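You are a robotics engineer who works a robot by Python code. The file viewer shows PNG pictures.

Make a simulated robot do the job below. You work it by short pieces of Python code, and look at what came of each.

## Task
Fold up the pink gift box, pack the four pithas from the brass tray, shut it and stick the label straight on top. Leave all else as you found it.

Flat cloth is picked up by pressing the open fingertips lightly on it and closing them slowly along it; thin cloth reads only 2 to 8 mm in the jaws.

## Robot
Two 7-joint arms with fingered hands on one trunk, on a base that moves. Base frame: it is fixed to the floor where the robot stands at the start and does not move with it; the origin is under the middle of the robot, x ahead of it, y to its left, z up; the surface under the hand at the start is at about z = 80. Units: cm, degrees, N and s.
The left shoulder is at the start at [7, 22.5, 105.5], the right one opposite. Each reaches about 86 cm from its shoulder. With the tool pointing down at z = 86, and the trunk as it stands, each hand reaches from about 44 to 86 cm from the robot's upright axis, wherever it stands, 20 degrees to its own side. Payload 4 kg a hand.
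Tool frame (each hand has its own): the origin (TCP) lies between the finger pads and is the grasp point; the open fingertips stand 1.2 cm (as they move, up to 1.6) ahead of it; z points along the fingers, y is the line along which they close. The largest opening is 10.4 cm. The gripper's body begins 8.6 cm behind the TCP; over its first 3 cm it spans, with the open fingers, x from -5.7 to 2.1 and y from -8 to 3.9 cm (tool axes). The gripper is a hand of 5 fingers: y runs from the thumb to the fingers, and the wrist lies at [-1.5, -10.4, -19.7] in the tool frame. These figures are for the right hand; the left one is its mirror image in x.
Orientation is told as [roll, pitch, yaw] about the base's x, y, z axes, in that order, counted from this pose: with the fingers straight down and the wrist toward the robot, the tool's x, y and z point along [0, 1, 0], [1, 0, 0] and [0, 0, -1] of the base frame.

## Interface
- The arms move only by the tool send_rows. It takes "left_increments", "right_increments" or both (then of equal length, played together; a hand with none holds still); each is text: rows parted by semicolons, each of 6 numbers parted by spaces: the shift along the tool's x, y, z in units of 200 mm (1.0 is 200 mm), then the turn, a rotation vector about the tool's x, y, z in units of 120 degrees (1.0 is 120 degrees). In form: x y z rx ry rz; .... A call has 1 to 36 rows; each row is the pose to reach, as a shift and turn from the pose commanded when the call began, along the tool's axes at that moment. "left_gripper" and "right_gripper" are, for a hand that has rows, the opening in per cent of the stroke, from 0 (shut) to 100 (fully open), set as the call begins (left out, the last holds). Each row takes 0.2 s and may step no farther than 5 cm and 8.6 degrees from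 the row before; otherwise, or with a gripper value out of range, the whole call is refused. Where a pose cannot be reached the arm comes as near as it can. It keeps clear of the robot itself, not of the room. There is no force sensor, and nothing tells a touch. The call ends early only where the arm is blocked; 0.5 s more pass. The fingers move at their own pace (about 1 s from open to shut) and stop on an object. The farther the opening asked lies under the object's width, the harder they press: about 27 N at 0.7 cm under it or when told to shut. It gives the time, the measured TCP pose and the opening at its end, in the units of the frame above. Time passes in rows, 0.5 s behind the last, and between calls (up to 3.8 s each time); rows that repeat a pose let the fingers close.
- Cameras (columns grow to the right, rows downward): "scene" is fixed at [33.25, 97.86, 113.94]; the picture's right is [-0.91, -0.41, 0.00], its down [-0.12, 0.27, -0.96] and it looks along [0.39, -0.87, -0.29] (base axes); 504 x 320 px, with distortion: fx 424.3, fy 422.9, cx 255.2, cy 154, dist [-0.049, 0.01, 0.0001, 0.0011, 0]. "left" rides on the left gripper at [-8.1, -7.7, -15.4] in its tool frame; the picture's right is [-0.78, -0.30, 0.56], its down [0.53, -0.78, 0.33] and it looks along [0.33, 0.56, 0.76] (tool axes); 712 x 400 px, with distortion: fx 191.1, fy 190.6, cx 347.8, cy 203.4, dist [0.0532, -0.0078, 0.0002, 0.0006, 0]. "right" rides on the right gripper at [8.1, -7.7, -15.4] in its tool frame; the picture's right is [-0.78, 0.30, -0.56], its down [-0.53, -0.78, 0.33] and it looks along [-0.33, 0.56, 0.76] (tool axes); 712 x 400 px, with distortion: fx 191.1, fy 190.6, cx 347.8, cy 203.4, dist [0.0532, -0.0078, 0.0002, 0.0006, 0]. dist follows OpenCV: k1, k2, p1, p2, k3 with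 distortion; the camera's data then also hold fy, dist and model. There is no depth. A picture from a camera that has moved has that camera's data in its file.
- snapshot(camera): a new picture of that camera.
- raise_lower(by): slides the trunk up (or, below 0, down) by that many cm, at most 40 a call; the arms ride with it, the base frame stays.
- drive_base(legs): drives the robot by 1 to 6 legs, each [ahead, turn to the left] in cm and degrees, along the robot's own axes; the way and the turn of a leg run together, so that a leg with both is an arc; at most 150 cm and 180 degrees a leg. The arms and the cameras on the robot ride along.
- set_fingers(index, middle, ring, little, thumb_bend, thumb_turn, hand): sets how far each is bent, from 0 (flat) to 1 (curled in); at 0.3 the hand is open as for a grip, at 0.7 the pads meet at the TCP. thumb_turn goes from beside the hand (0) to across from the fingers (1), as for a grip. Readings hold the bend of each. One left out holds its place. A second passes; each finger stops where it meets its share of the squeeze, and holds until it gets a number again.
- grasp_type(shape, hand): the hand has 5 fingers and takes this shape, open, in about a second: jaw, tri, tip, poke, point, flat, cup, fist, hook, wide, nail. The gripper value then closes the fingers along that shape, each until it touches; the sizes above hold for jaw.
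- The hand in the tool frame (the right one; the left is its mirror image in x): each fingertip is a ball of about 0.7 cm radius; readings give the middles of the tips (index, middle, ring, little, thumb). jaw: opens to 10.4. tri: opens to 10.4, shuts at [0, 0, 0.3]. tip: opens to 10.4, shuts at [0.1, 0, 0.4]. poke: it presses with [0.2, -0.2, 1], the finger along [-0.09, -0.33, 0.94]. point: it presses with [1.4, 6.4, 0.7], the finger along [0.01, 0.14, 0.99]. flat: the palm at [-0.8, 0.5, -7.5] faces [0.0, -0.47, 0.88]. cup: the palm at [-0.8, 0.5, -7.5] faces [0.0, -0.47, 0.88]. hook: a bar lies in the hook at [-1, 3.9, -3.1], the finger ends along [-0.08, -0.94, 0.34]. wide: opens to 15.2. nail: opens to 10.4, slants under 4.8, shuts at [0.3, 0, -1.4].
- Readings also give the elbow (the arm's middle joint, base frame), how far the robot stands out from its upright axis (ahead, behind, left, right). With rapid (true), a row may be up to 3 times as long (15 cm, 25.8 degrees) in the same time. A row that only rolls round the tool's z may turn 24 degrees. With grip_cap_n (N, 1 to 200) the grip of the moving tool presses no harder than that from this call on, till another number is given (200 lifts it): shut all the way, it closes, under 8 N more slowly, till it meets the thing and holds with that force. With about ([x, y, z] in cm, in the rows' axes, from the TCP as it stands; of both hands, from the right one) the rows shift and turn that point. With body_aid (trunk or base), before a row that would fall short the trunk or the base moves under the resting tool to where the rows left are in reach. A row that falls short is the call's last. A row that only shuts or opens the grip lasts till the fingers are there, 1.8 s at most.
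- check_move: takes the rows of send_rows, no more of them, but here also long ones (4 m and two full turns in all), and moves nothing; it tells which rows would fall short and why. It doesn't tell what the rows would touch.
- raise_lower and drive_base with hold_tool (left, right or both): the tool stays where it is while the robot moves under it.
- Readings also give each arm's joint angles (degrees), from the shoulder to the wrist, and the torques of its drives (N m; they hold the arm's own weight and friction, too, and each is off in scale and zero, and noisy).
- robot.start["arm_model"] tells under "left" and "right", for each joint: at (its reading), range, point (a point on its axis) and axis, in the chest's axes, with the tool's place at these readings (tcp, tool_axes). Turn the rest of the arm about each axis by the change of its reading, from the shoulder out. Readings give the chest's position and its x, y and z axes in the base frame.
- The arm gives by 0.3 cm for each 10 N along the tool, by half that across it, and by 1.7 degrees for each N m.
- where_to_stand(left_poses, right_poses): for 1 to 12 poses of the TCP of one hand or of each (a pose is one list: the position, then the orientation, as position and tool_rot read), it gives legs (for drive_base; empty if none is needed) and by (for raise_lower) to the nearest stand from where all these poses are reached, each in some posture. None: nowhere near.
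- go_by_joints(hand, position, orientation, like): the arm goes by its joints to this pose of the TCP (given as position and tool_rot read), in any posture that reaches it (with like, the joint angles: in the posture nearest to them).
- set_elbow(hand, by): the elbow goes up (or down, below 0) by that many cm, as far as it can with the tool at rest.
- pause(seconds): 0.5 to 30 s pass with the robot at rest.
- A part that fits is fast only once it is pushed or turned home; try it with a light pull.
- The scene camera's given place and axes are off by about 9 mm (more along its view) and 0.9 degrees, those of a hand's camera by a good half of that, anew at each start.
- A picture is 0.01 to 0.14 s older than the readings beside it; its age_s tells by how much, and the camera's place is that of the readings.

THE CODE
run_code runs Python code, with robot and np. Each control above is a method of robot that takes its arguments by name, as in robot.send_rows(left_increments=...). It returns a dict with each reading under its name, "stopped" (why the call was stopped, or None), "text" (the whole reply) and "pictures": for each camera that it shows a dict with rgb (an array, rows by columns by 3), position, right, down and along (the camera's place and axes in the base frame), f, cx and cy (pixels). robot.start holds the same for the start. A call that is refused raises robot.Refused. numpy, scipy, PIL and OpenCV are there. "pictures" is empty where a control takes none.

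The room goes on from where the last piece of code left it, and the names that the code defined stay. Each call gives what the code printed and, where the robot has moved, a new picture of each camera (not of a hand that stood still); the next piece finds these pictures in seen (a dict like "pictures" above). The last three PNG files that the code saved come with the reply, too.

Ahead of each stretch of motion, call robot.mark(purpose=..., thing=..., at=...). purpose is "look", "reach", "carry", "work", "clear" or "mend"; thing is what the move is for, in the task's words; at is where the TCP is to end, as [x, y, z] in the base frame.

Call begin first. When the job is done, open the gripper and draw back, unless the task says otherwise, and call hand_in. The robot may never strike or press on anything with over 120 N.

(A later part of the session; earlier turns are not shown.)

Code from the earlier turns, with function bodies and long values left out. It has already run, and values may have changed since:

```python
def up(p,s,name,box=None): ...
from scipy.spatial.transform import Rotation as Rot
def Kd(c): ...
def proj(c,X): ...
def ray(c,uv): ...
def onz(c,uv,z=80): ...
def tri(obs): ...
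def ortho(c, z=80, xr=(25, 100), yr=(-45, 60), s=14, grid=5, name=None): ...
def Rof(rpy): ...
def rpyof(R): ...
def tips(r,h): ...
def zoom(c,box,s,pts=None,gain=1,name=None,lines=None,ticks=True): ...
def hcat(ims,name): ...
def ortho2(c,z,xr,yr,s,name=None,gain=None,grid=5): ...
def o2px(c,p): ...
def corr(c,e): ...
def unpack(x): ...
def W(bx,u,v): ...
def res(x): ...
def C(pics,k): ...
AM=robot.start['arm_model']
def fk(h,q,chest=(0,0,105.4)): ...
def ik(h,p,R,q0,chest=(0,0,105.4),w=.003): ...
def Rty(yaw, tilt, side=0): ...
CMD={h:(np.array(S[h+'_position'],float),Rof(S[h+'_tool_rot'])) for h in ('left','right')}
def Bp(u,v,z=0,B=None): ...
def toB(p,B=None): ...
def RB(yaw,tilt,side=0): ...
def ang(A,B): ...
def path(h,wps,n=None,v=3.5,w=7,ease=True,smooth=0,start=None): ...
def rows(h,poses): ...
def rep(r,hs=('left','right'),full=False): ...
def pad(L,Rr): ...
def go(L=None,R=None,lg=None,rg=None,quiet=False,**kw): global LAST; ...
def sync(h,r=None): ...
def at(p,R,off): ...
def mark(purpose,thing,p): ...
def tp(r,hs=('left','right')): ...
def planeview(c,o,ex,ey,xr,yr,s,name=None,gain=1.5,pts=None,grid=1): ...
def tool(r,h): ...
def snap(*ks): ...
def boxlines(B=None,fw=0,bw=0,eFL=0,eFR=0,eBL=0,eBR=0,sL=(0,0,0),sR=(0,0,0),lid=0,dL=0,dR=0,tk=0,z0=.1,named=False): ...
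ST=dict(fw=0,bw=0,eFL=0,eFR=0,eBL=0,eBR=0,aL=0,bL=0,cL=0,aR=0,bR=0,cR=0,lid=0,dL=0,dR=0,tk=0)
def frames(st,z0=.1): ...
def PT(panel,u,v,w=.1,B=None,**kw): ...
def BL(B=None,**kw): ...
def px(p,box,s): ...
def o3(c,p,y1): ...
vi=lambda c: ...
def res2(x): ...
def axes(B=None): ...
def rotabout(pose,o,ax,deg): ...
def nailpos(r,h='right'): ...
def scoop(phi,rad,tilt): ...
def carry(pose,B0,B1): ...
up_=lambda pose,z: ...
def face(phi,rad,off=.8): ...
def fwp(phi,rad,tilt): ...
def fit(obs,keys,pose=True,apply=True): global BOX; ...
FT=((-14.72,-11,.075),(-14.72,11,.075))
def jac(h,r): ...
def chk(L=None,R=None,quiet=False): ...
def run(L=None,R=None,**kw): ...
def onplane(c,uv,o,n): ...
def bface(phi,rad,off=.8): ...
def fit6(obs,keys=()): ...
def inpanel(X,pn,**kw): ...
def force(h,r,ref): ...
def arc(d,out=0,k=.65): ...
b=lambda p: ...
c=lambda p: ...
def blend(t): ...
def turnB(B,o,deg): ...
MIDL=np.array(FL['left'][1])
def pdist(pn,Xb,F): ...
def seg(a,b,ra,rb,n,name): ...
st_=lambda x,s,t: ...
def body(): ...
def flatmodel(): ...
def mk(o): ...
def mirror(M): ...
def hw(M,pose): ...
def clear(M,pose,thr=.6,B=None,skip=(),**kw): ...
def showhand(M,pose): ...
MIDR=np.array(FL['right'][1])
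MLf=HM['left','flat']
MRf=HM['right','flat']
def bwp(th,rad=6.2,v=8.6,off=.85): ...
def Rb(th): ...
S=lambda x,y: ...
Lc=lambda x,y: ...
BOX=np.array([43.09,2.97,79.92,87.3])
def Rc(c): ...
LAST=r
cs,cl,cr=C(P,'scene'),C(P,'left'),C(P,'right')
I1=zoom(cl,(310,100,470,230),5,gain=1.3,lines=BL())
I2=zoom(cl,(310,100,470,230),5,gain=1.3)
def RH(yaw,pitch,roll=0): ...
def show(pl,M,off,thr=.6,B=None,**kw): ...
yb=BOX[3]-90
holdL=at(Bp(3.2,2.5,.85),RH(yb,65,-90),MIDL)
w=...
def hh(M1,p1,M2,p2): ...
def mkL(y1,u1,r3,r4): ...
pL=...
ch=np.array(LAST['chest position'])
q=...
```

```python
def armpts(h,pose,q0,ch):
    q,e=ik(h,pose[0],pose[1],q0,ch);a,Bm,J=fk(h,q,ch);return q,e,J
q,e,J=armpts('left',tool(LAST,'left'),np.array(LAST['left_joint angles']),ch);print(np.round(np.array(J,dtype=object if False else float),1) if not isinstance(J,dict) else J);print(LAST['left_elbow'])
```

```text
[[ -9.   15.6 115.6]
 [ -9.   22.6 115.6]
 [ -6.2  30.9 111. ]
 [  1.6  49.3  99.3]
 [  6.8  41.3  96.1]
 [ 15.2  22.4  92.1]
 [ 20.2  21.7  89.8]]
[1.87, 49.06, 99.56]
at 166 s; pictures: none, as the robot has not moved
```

```python
def armclear(h,pl,thr=1.5,r0=None,**kw):
    r0=r0 or LAST;q=np.array(r0[h+'_joint angles']);ch=np.array(r0['chest position']);out=[]
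    for p in pl:
        q,e,J=armpts(h,p,q,ch);M=mk(seg(J[5],J[3],4.3,5,10,'arm'))
        out.append((clear(M,(np.zeros(3),np.eye(3)),thr,**kw),round(e,2)))
    return out
holdL=at(Bp(3.0,2.5,.85),RH(yb+5,62,-90),MIDL)
def mkL(y1,u1,r3,r4):
    w=[at(Bp(14.4,15,6.5),RH(-10,10,-5),MIDL),at(Bp(12,19.6,6.2),RH(-18,10,-20),MIDL),at(Bp(5,19.3,6.2),RH(y1,12,r3),MIDL),at(Bp(u1,12,6.2),RH(y1*.6,28,r4),MIDL),at(Bp(2.6,5,4),RH(yb+2,53,-85),MIDL),up_(holdL,.6)]
    return path('left',w,smooth=.7,w=7.5)+[up_(holdL,-.4),up_(holdL,-1.0),up_(holdL,-1.2)]
pL=mkL(-18,1.5,-35,-58);print(chk(L=pL));show(pL,MLf,MIDL,1.0);print(armclear('left',pL,3))
print(min(hh(MLf,p,MRf,tool(LAST,'right')) for p in pL))
def fwq(th,rad=6.1,v=3.2,off=.85):
    a=np.radians(th);return Bp(-7.25-rad*np.cos(a)-off*np.sin(a),v,.1+rad*np.sin(a)-off*np.cos(a))
Rf=RB(0,10)
for th in (34,50,70,90,110,130,143):
    p=at(fwq(th),Rf,MIDR);print(th,clear(MRf,p,.6,fw=th),clear(MLf,holdL,1.5,fw=th,skip=('base',)),hh(MLf,holdL,MRf,p))
```

```text
25 rows: every row is in reach
True
[13.8  3.6  6.3] {}
[14.   6.9  6.4] {'th-eBL-': 0.9}
[14.2 10.2  6.5] {'th-eBL-': 0.7}
[14.3 13.5  6.5] {}
[13.8 16.1  6.4] {}
[12.7 18.2  6.3] {}
[10.9 19.4  6.3] {}
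[ 8.4 19.4  6.3] {'mid-eBL+': 0.7}
[ 5.9 19.2  6.3] {}
[ 4.5 17.9  6.3] {}
[ 3.8 16.1  6.3] {}
[ 3.  14.4  6.3] {}
[ 2.1 12.8  6.2] {}
[ 1.8 11.3  6. ] {}
[2.2 9.9 5.5] {}
[2.5 8.7 5.1] {}
[2.7 7.5 4.7] {}
[2.7 6.4 4.4] {}
[2.7 5.4 4. ] {}
[2.8 4.1 3.1] {}
[2.9 3.  2. ] {'ring-base+': 0.8, 'ring-table': 1.0}
[3.  2.5 1.5] {'ring-base+': 0.4, 'mid-base+': 0.6, 'ring-table': 0.6, 'mid-table': 0.8}
[3.  2.5 0.4] {'lit-base+': 0.6, 'ring-base+': -0.6, 'mid-base+': -0.4, 'lit-table': 0.7, 'ring-table': -0.4, 'mid-table': -0.3}
[ 3.   2.5 -0.2] {'lit-base+': -0.0, 'idx-base+': 1.0, 'ring-base-': -0.4, 'mid-base-': -0.5, 'lit-table': 0.1, 'ring-table': -0.7, 'mid-table': -0.7}
[ 3.   2.5 -0.4] {'lit-base+': -0.2, 'idx-base+': 0.8, 'ring-base+': -0.5, 'mid-base-': -0.3, 'lit-table': -0.1, 'idx-table': 0.9, 'ring-table': -0.7, 'mid-table': -0.7}
[({}, np.float64(0.0)), ({}, np.float64(0.0)), ({}, np.float64(0.0)), ({}, np.float64(0.0)), ({}, np.float64(0.0)), ({}, np.float64(0.0)), ({}, np.float64(0.0)), ({}, np.float64(0.0)), ({}, np.float64(0.0)), ({}, np.float64(0.0)), ({}, np.float64(0.0)), ({}, np.float64(0.0)), ({}, np.float64(0.0)), ({}, np.float64(0.0)), ({}, np.float64(0.0)), ({}, np.float64(0.0)), ({}, np.float64(0.0)), ({}, np.float64(0.0)), ({}, np.float64(0.0)), ({'arm-dL+': 2.7}, np.float64(0.0)), ({'arm-dL+': 0.9}, np.float64(0.0)), ({'arm-dL+': 0.2}, np.float64(0.0)), ({'arm-dL+': -0.1}, np.float64(0.0)), ({'arm-dL+': -0.3}, np.float64(0.0)), ({'arm-dL+': -0.3}, np.float64(0.0))]
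(2.8, np.str_('lit'), np.str_('mid'))
34 {'idx-fw-': 0.4, 'ring-fw-': 0.3, 'mid-fw-': 0.1} {'lit-table': 1.1, 'ring-table': -0.0, 'mid-table': 0.1} (13.6, np.str_('lit'), np.str_('mid'))
50 {'mid-fw-': 0.1} {'lit-table': 1.1, 'ring-table': -0.0, 'mid-table': 0.1} (12.9, np.str_('lit'), np.str_('mid'))
70 {'mid-fw-': 0.0} {'lit-table': 1.1, 'ring-table': -0.0, 'mid-table': 0.1} (11.3, np.str_('th'), np.str_('mid'))
90 {'mid-fw-': 0.0} {'lit-table': 1.1, 'ring-table': -0.0, 'mid-table': 0.1} (9.2, np.str_('th'), np.str_('mid'))
110 {'mid-fw-': 0.1} {'lit-table': 1.1, 'ring-table': -0.0, 'mid-table': 0.1} (7.2, np.str_('idx'), np.str_('mid'))
130 {'mid-fw-': 0.1} {'lit-table': 1.1, 'ring-table': -0.0, 'mid-table': 0.1} (5.3, np.str_('idx'), np.str_('mid'))
143 {'mid-fw-': 0.1} {'lit-table': 1.1, 'ring-table': -0.0, 'mid-table': 0.1} (4.3, np.str_('mid'), np.str_('mid'))
at 166 s; pictures: scene
```

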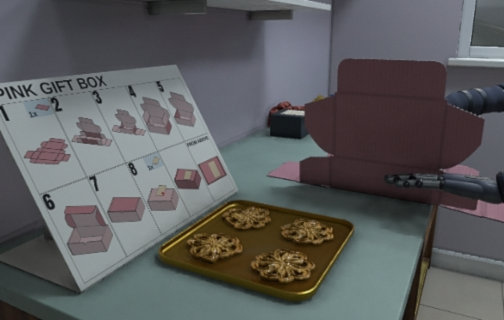

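```python
holdL=at(Bp(3.2,2.5,.95),RH(yb+16,63,-90),MIDL)
w=[at(Bp(14.4,15,6.5),RH(-10,10,-5),MIDL),at(Bp(12,19.9,6.2),RH(-18,10,-20),MIDL),at(Bp(5,19.6,6.2),RH(-18,12,-35),MIDL),at(Bp(1.5,12,6.2),RH(-10,28,-58),MIDL),at(Bp(2.6,5,4),RH(yb+10,53,-85),MIDL),up_(holdL,.6)]
pL=path('left',w,smooth=.7,w=7.8)+[up_(holdL,-.4),up_(holdL,-1.1),up_(holdL,-1.3)]
print(armclear('left',pL[-6:],3));print(min(hh(MLf,p,MRf,tool(LAST,'right')) for p in pL));print([clear(MLf,p,.7) for p in pL[:-4]])
mark('reach','pink gift box (hold its base down)',pL[-1][0])
r=run(L=pL)
P=snap('scene','left','right');cs,cl,cr=C(P,'scene'),C(P,'left'),C(P,'right')
zoom(cl,(0,0,712,400),2,name='b.png',gain=1.3,lines=BL())
zoom(cr,(0,0,712,400),2,name='c.png',gain=1.3,lines=BL())
```

```text
[({}, np.float64(0.0)), ({'arm-dL+': 2.6}, np.float64(0.0)), ({'arm-dL+': 1.9}, np.float64(0.0)), ({'arm-dL+': 2.0}, np.float64(0.0)), ({'arm-dL+': 2.0}, np.float64(0.0)), ({'arm-dL+': 2.0}, np.float64(0.0))]
(1.9, np.str_('lit'), np.str_('mid'))
[{}, {}, {}, {}, {}, {}, {}, {}, {}, {}, {}, {}, {}, {}, {}, {}, {}, {}, {}, {}, {}]
t 171.1 chest [-16.36, -0.02, 115.66]
left pos [40.08 -2.19 87.48] err [-0.26  0.04  1.22] rot err [2.15 0.19 0.67] open 9.57 flat elbow [10.84, 22.89, 88.91]
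   q [33.6, 3.0, -40.1, 102.6, 9.5, -101.0, 143.7] tq [3.87, 2.49, 1.07, -1.53, 0.0, -0.76, 0.31]
   bend [0.0, 0.0, 0.01, 0.0, 0.7, 0.0] tips [[-1.27, 9.62, -2.42], [1.02, 10.74, -2.02], [2.8, 9.57, -2.18], [5.41, 7.62, -3.63], [-4.0, 5.78, -4.69]]
   tips in box [[3.61, 1.44, 3.22], [3.64, 3.03, 1.19], [2.45, 4.81, 1.24], [1.32, 8.05, 2.19], [2.88, 0.8, 8.36]]
at 171 s; pictures: scene, left, b.png, c.png
```

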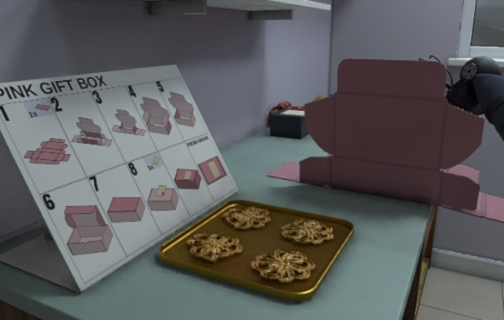

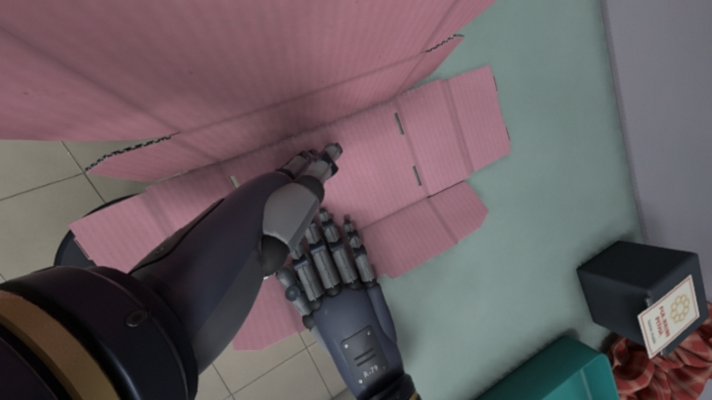

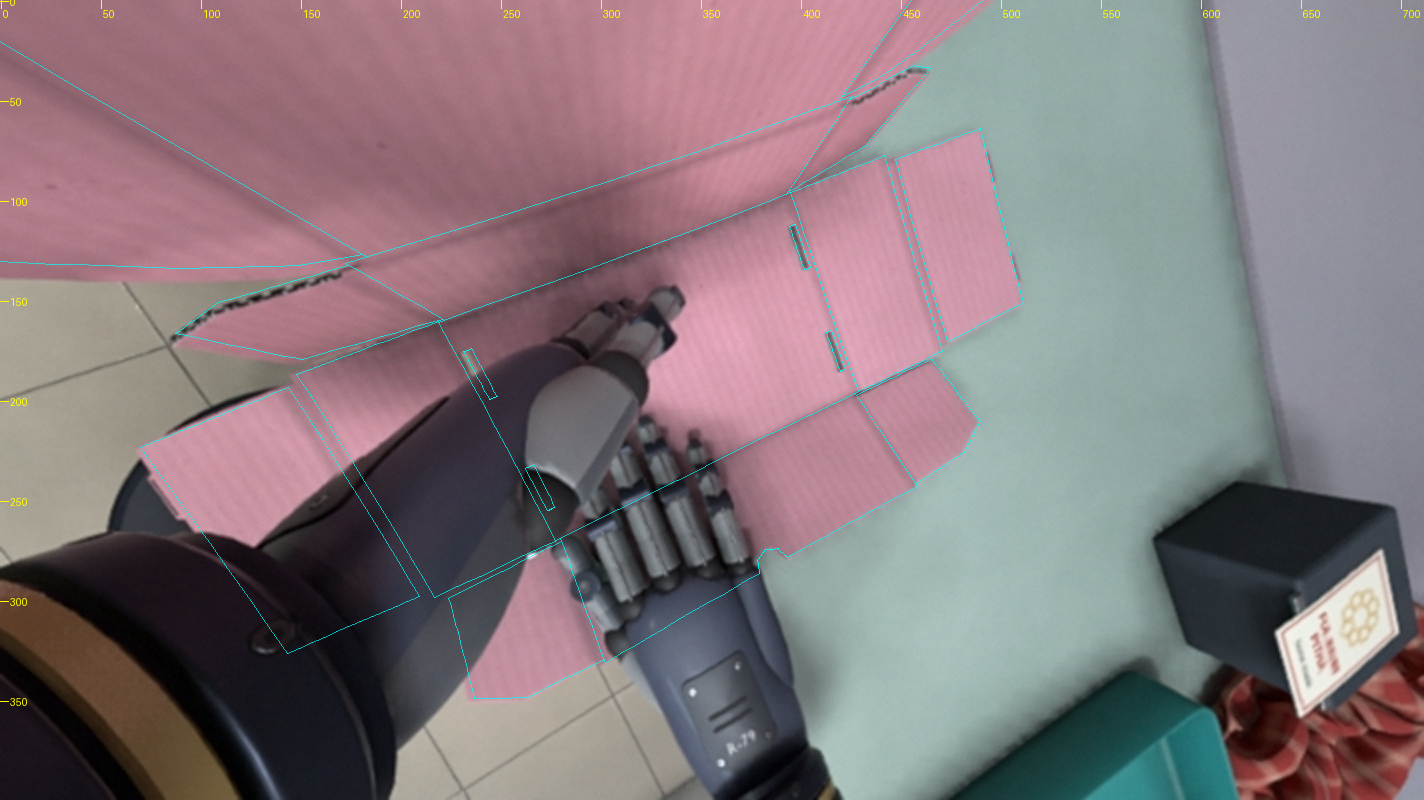

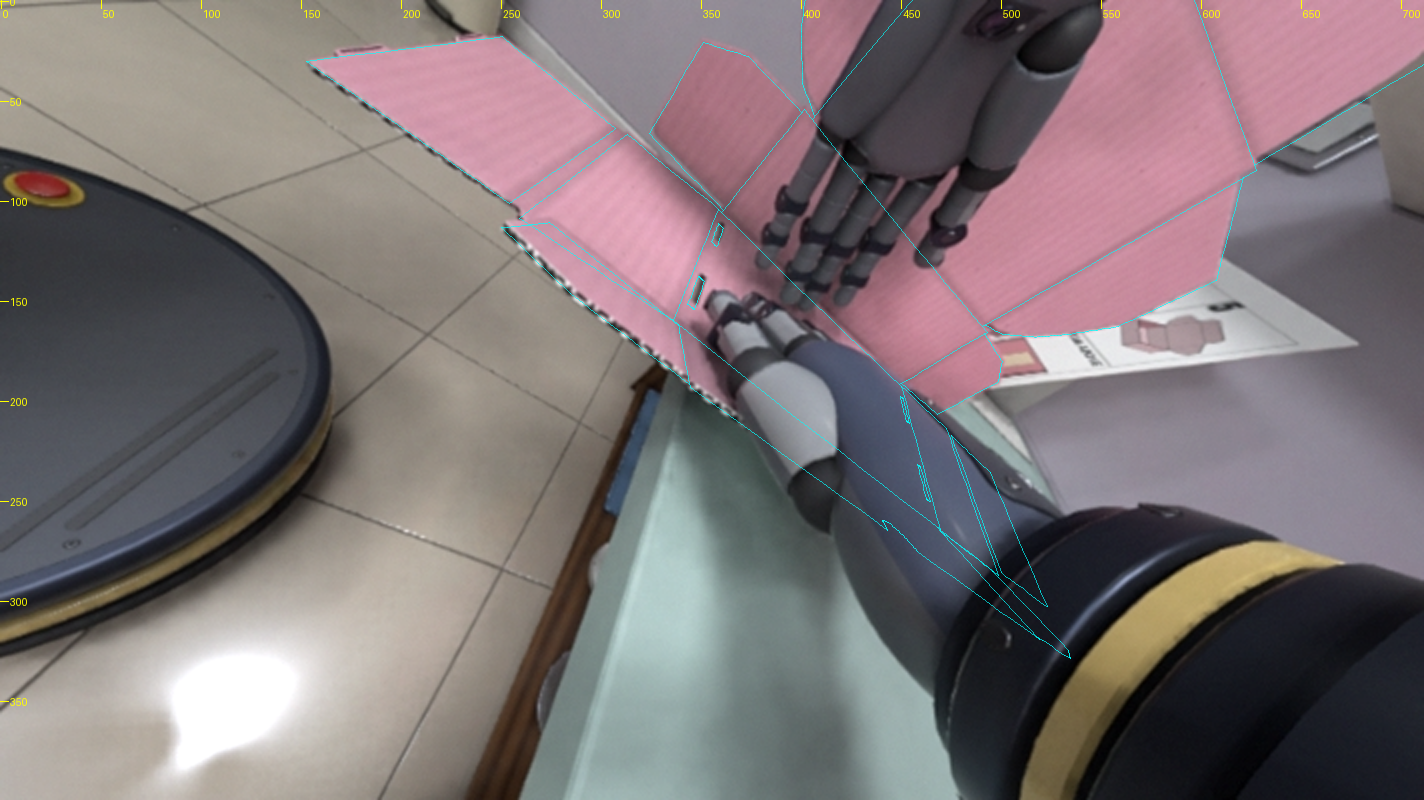

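```python
Rf=RB(0,10)
w=[at(Bp(-2.6,5.4,1.6),RB(0,6),MIDR),at(Bp(-8,4.5,4.6),RB(0,7),MIDR),at(Bp(-14.3,3.2,6.2),RB(0,9),MIDR),at(Bp(-15.5,3.2,4.5),Rf,MIDR),at(Bp(-15.3,3.2,1.6),Rf,MIDR),at(Bp(-12.9,3.2,1.6),Rf,MIDR)]
pR0=path('right',w,v=2.2,smooth=.3)
pR1=path('right',[at(fwq(th),Rf,MIDR) for th in np.arange(28,148.1,10)],v=1.35,start=pR0[-1])
for fw_ in (28,36): print([clear(MRf,p,.3,fw=fw_,skip=('base',)) for p in pR0[2:]])
print(len(pR0),len(pR1))
mark('work','pink gift box front wall (fold up and set the crease)',pR1[-1][0])
r=run(R=pR0+pR1);rep(r,['left'])
P=snap('scene','left','right');cs,cl,cr=C(P,'scene'),C(P,'left'),C(P,'right')
ST.update(fw=140)
zoom(cl,(0,0,712,400),2,name='b.png',gain=1.3,lines=BL())
zoom(cr,(0,0,712,400),2,name='c.png',gain=1.3,lines=BL())
```

```text
[{}, {}, {}, {}, {}, {}, {}, {}, {}, {}, {}]
[{}, {}, {}, {}, {}, {}, {}, {}, {}, {}, {}]
13 12
t 176.6 chest [-16.01, -0.17, 115.49]
right pos [38.04 -9.47 80.73] err [-0.32  0.03  0.42] rot err [ 0.49 -0.12 -0.02] open 9.6 flat elbow [13.64, -40.98, 99.95]
   q [53.1, 37.3, -63.0, 82.0, -78.6, 60.0, 119.2] tq [13.22, 2.13, 5.92, 2.48, 0.65, -0.51, -0.19]
   bend [0.0, 0.0, 0.0, 0.01, 0.32, 0.0] tips [[1.21, 9.64, -2.39], [-0.96, 11.09, -2.53], [-3.37, 9.71, -2.48], [-5.5, 7.5, -3.65], [4.0, 5.7, -4.68]]
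   tips in box [[-3.62, 5.67, 4.91], [-2.22, 3.5, 5.32], [-3.57, 1.09, 5.02], [-5.96, -1.04, 5.78], [-7.91, 8.47, 6.44]]
t 176.6 chest [-16.01, -0.17, 115.49]
left pos [40.53 -2.27 87.28] err [ 0.19 -0.04  1.02] rot err [ 2.72 -0.05  0.14] open 9.57 flat elbow [10.86, 23.05, 89.27]
   q [34.1, 3.1, -40.3, 102.3, 9.7, -100.9, 142.9] tq [1.06, 1.32, 0.27, -2.44, 0.78, -1.85, 0.73]
   bend [0.0, 0.0, 0.0, 0.0, 0.7, 0.0] tips [[-1.27, 9.62, -2.42], [1.09, 10.71, -2.03], [3.22, 10.27, -2.96], [5.41, 7.62, -3.63], [-4.0, 5.78, -4.69]]
   tips in box [[3.59, 0.88, 3.11], [3.61, 2.54, 1.07], [3.39, 4.89, 0.93], [1.36, 7.52, 2.04], [2.8, 0.27, 8.24]]
at 177 s; pictures: scene, right, left, b.png, c.png
```

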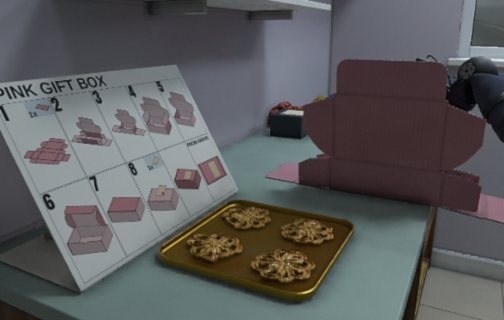

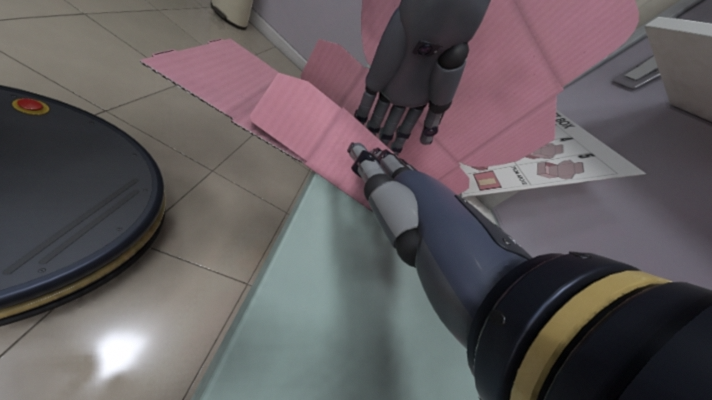

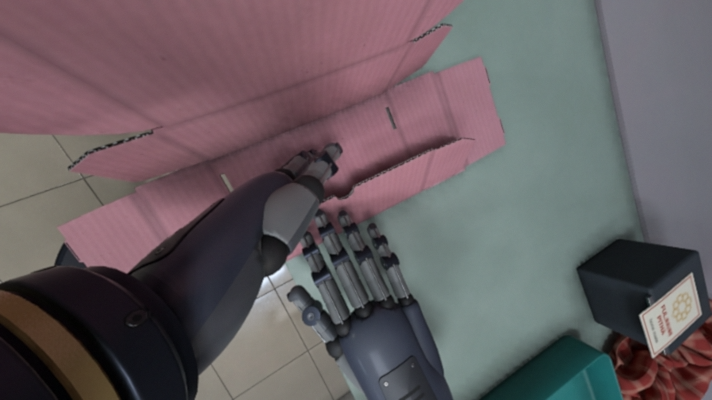

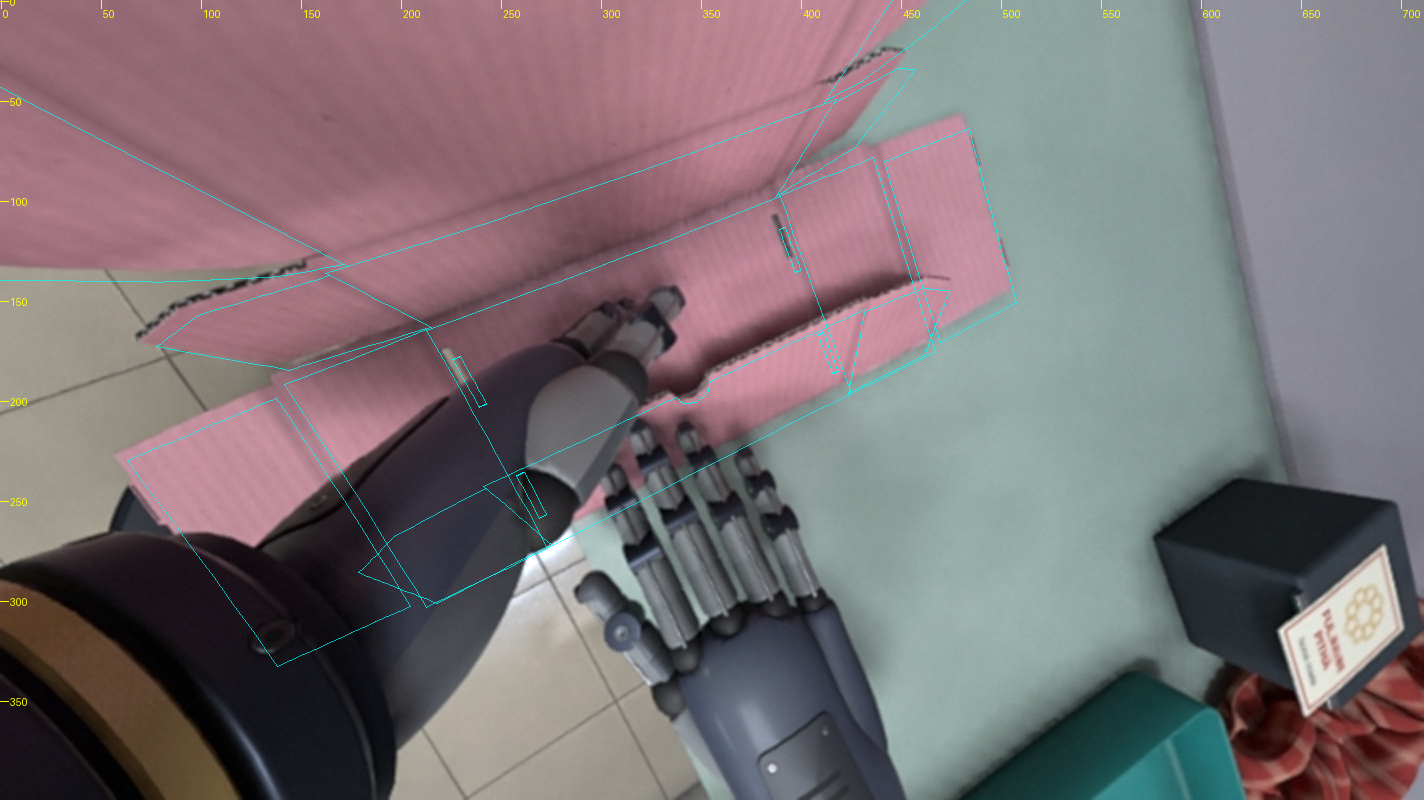

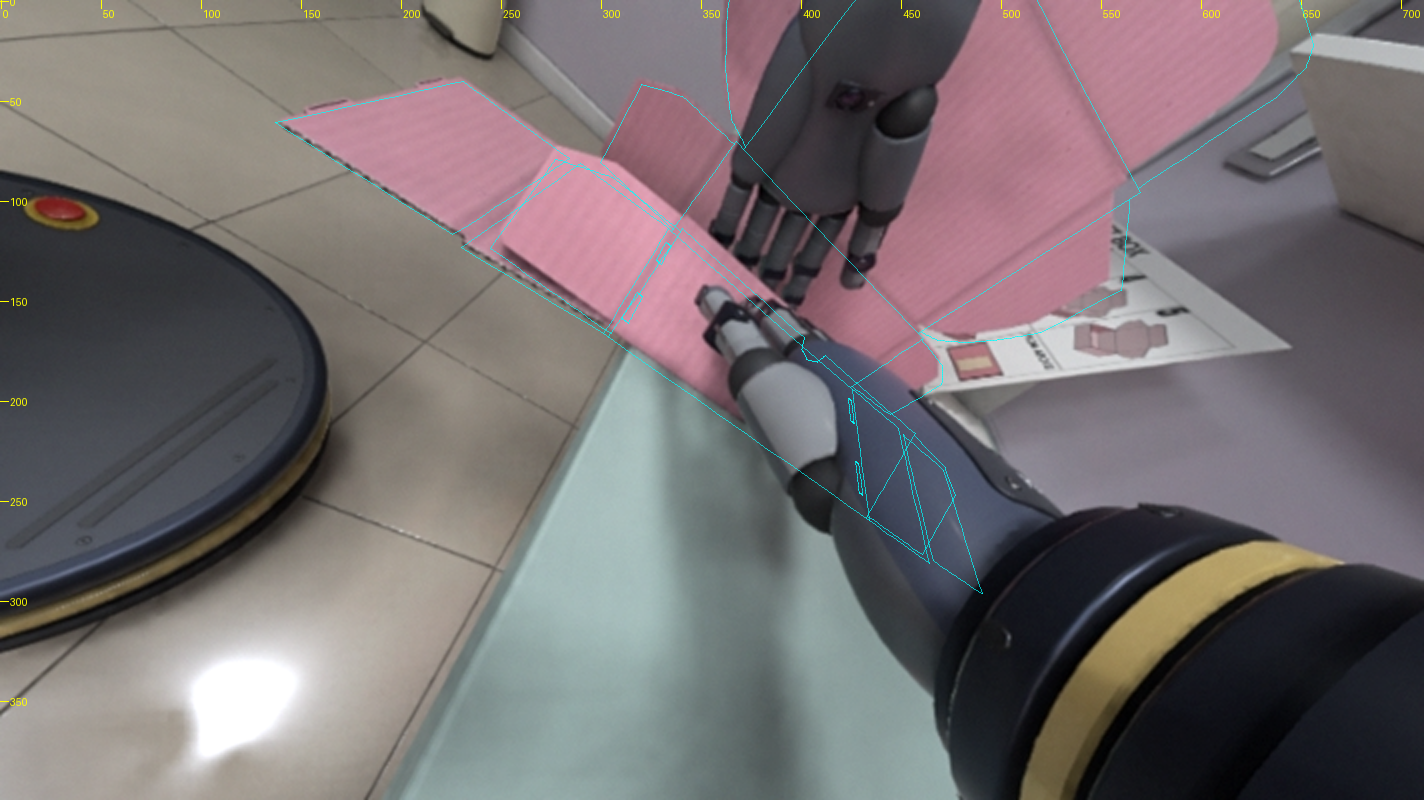

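```python
H2=lambda x,y:px((x,y),(0,0),2)
obs=[(cl,'iwL',(6.6,27.15),H2(116,455)),(cl,'iwR',(6.6,-27.15),H2(962,114)),(cl,'iwR',(-6.6,-27.15),H2(1010,290)),(cl,'base',(3.8,-11),H2(783,235)),(cl,'base',(7.25,-11.4),H2(772,183)),(cl,'base',(7.25,11.4),H2(418,317)),
(cl,'fw',FT,H2(780,335)),(cl,'fw',(-14.72,-1.05),H2(707,369)),(cr,'iwL',(-6.6,27.15),H2(283,125)),(cr,'base',(-7.25,11.4),H2(610,325)),(cr,'fw',FT,H2(720,245)),(cr,'lid',(28.8,-10.55),H2(1118,185)),(cr,'lid',(14.74,-10.9),H2(915,323)),(cr,'eFL',(-7.45,18.05),H2(502,243)),(cl,'lid',(14.74,10.9),H2(320,252))]
fit(obs,['fw','bw','lid','aL','eFL']);print(np.round(toB(tips(LAST,'right')),2))
```

```text
box [42.99  3.87 79.92 87.95] {'fw': 137.3, 'bw': 82.4, 'lid': -1.4, 'aL': -6.3, 'eFL': 5.2} res [1.6, 0.6, 1.0, 0.7, 1.6, 0.6, 0.3, 1.4, 2.8, 1.2, 1.8, 2.0, 2.7, 1.5, 1.1]
[[-4.45  5.58  4.91]
 [-3.08  3.39  5.32]
 [-4.45  1.    5.02]
 [-6.86 -1.1   5.78]
 [-8.71  8.42  6.44]]
at 177 s; pictures: none, as the robot has not moved
```

```python
c0=CMD['right'];ex,ey,ez=axes()
pR=[(c0[0]+ex*.2*t+[0,0,-1.7*t],c0[1]) for t in (.4,.8,1)]
r=run(R=pR)
r=robot.pause(seconds=6);LAST=r;rep(r,['right'])
P=snap('scene','left','right');cs,cl,cr=C(P,'scene'),C(P,'left'),C(P,'right')
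ST.update(fw=143,eFL=-10,eFR=-10)
zoom(cl,(150,20,550,320),3,name='b.png',gain=1.3,lines=BL())
zoom(cr,(120,20,520,260),3,name='c.png',gain=1.3,lines=BL())
```

```text
t 177.7 chest [-16.21, -0.01, 115.69]
right pos [38.16 -9.08 79.58] err [-0.2   0.22  0.97] rot err [ 2.27 -0.69  0.08] open 9.6 flat elbow [13.38, -40.79, 99.25]
   q [51.2, 36.6, -62.3, 80.4, -77.3, 58.6, 115.8] tq [9.57, 3.51, 1.94, 0.72, -0.86, 0.68, -0.19]
   bend [0.0, 0.0, 0.0, 0.01, 0.32, 0.0] tips [[1.21, 9.64, -2.39], [-1.06, 11.27, -2.83], [-3.37, 9.71, -2.48], [-5.5, 7.5, -3.65], [4.0, 5.7, -4.68]]
   tips in box [[-4.19, 5.53, 4.04], [-2.72, 3.25, 4.84], [-4.19, 0.95, 4.19], [-6.62, -1.15, 4.88], [-8.5, 8.37, 5.41]]
t 183.7 chest [-16.26, 0.04, 115.69]
right pos [38.1  -9.27 79.73] err [-0.26  0.03  1.12] rot err [ 2.96 -0.83 -0.14] open 9.6 flat elbow [12.86, -40.86, 99.08]
   q [50.9, 36.9, -61.8, 80.4, -76.6, 58.5, 115.2] tq [9.58, 1.31, 0.32, 1.41, -0.99, 0.66, -0.18]
   bend [0.0, 0.0, 0.0, 0.01, 0.32, 0.0] tips [[1.21, 9.64, -2.39], [-1.1, 10.67, -1.89], [-3.37, 9.71, -2.48], [-5.5, 7.5, -3.65], [4.0, 5.7, -4.68]]
   tips in box [[-4.43, 5.55, 4.29], [-3.35, 3.22, 4.06], [-4.45, 0.97, 4.45], [-6.9, -1.11, 5.12], [-8.75, 8.42, 5.6]]
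at 184 s; pictures: scene, right, left, b.png, c.png
```

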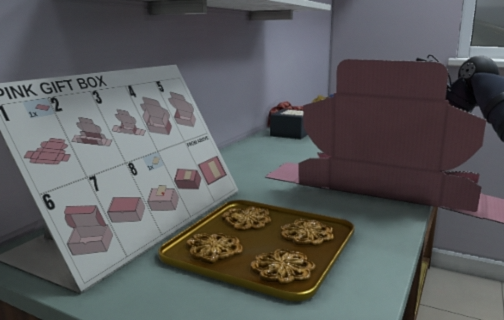

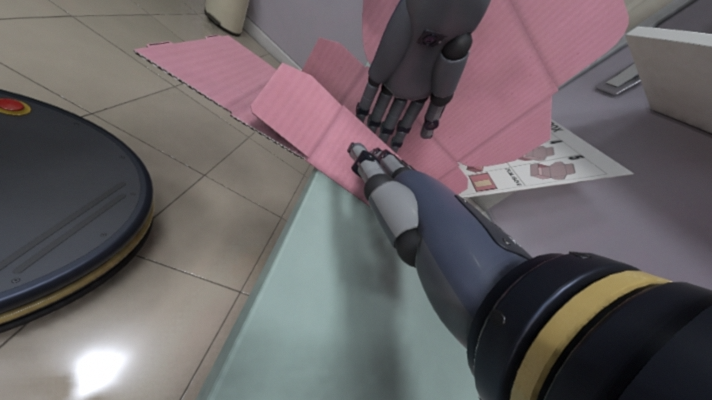

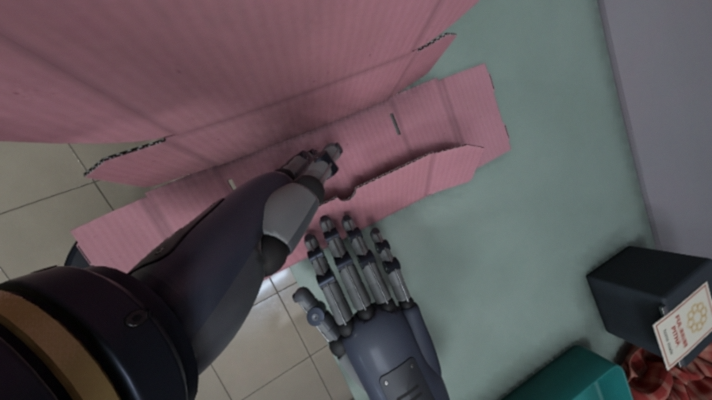

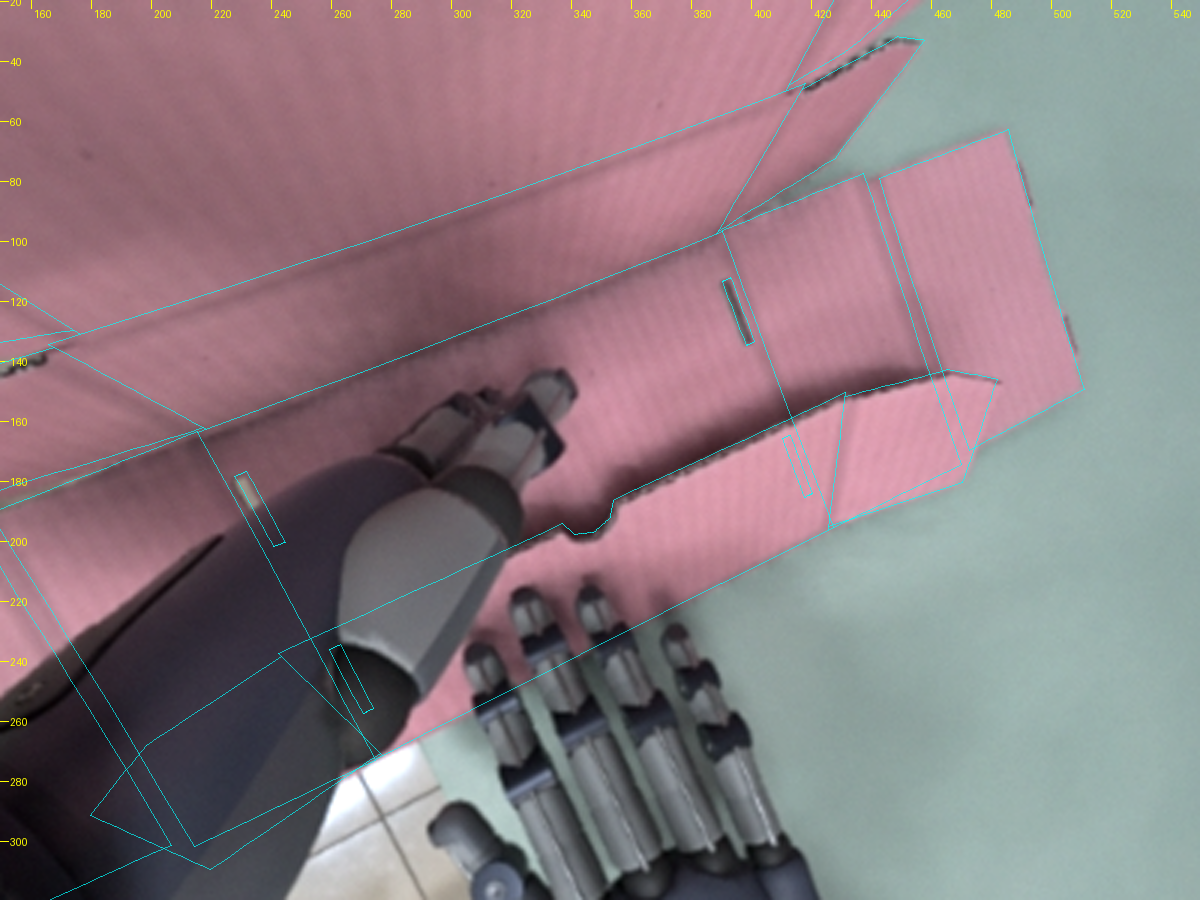

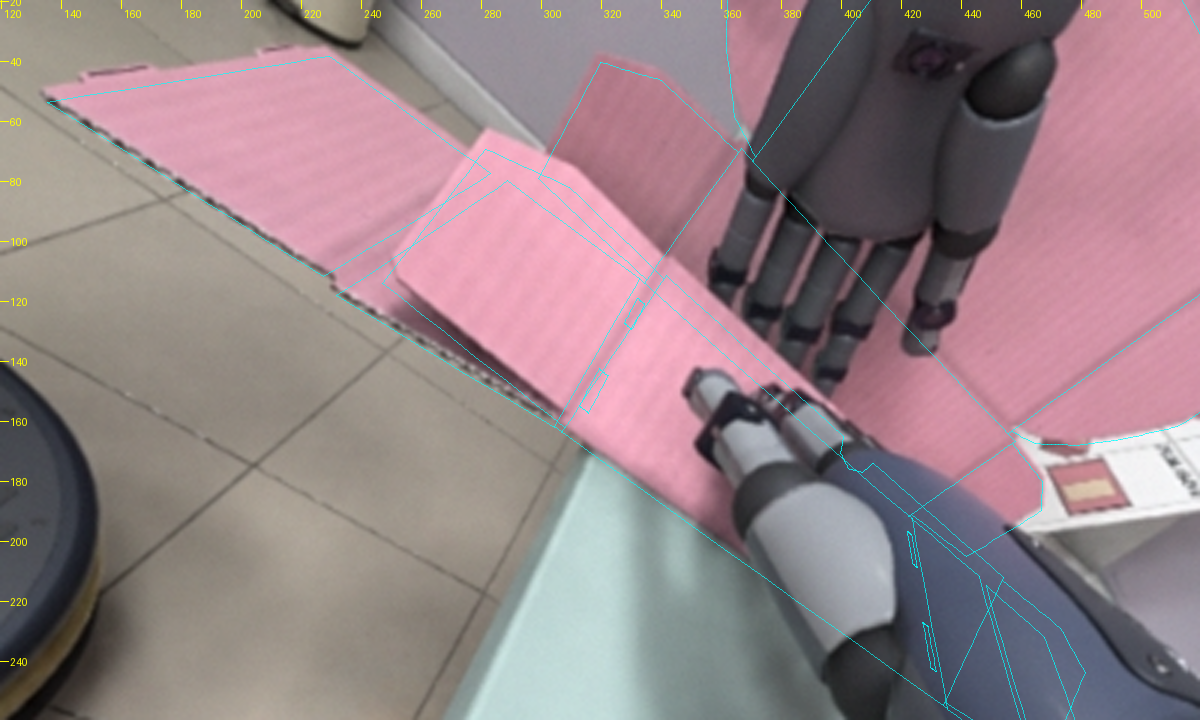

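```python
r=robot.pause(seconds=9);LAST=r;P1=snap('right','left')
pF=path('right',[at(fwq(th,rad=5.9),Rf,MIDR) for th in (140,130,120,110,100)],v=1.5,ease=False)
pF+=path('right',[at(fwq(th,rad=5.9),Rf,MIDR) for th in (90,80,70,62)],v=.8,start=pF[-1])
mark('clear','pink gift box front wall',pF[-1][0])
r=run(R=pF);rep(r,['left'])
P=snap('scene','left','right');cs,cl,cr=C(P,'scene'),C(P,'left'),C(P,'right')
zoom(C(P1,'right'),(120,20,520,260),3,name='a.png',gain=1.3,lines=BL())
ST.update(fw=82,eFL=-5,eFR=-5)
zoom(cl,(50,20,550,380),3,name='b.png',gain=1.3,lines=BL())
zoom(cr,(120,20,520,300),3,name='c.png',gain=1.3,lines=BL())
```

```text
t 196.2 chest [-16.07, 0.03, 115.61]
right pos [ 37.86 -16.92  81.31] err [-0.13 -0.05  0.15] rot err [-0.11 -0.19 -0.13] open 9.6 flat elbow [11.28, -44.4, 101.17]
   q [51.9, 44.8, -59.9, 81.2, -73.0, 64.8, 111.6] tq [14.06, 4.08, 7.23, 1.7, 1.01, -0.48, -0.27]
   bend [0.0, 0.0, 0.0, 0.01, 0.32, 0.0] tips [[1.21, 9.64, -2.39], [-0.99, 10.6, -1.96], [-3.37, 9.71, -2.48], [-5.5, 7.5, -3.65], [4.0, 5.7, -4.68]]
   tips in box [[-11.86, 5.48, 5.4], [-10.87, 3.26, 5.15], [-11.87, 0.9, 5.51], [-14.28, -1.2, 6.29], [-16.1, 8.33, 6.97]]
t 196.2 chest [-16.07, 0.03, 115.61]
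left pos [40.43 -1.57 87.23] err [0.09 0.66 0.97] rot err [3.99 0.51 0.62] open 9.57 flat elbow [11.14, 23.12, 89.28]
   q [34.4, 3.3, -40.4, 102.3, 9.4, -102.4, 142.9] tq [2.28, -3.53, -0.92, -0.45, 2.02, 0.59, 0.78]
   bend [0.0, 0.0, 0.0, 0.0, 0.7, 0.0] tips [[-1.27, 9.62, -2.42], [1.18, 10.71, -1.9], [3.25, 9.68, -2.37], [5.41, 7.62, -3.63], [-4.0, 5.78, -4.69]]
   tips in box [[3.5, 0.95, 3.24], [3.47, 2.65, 1.1], [2.55, 4.82, 1.09], [1.32, 7.6, 2.19], [2.6, 0.29, 8.35]]
at 196 s; pictures: scene, right, a.png, b.png, c.png
```

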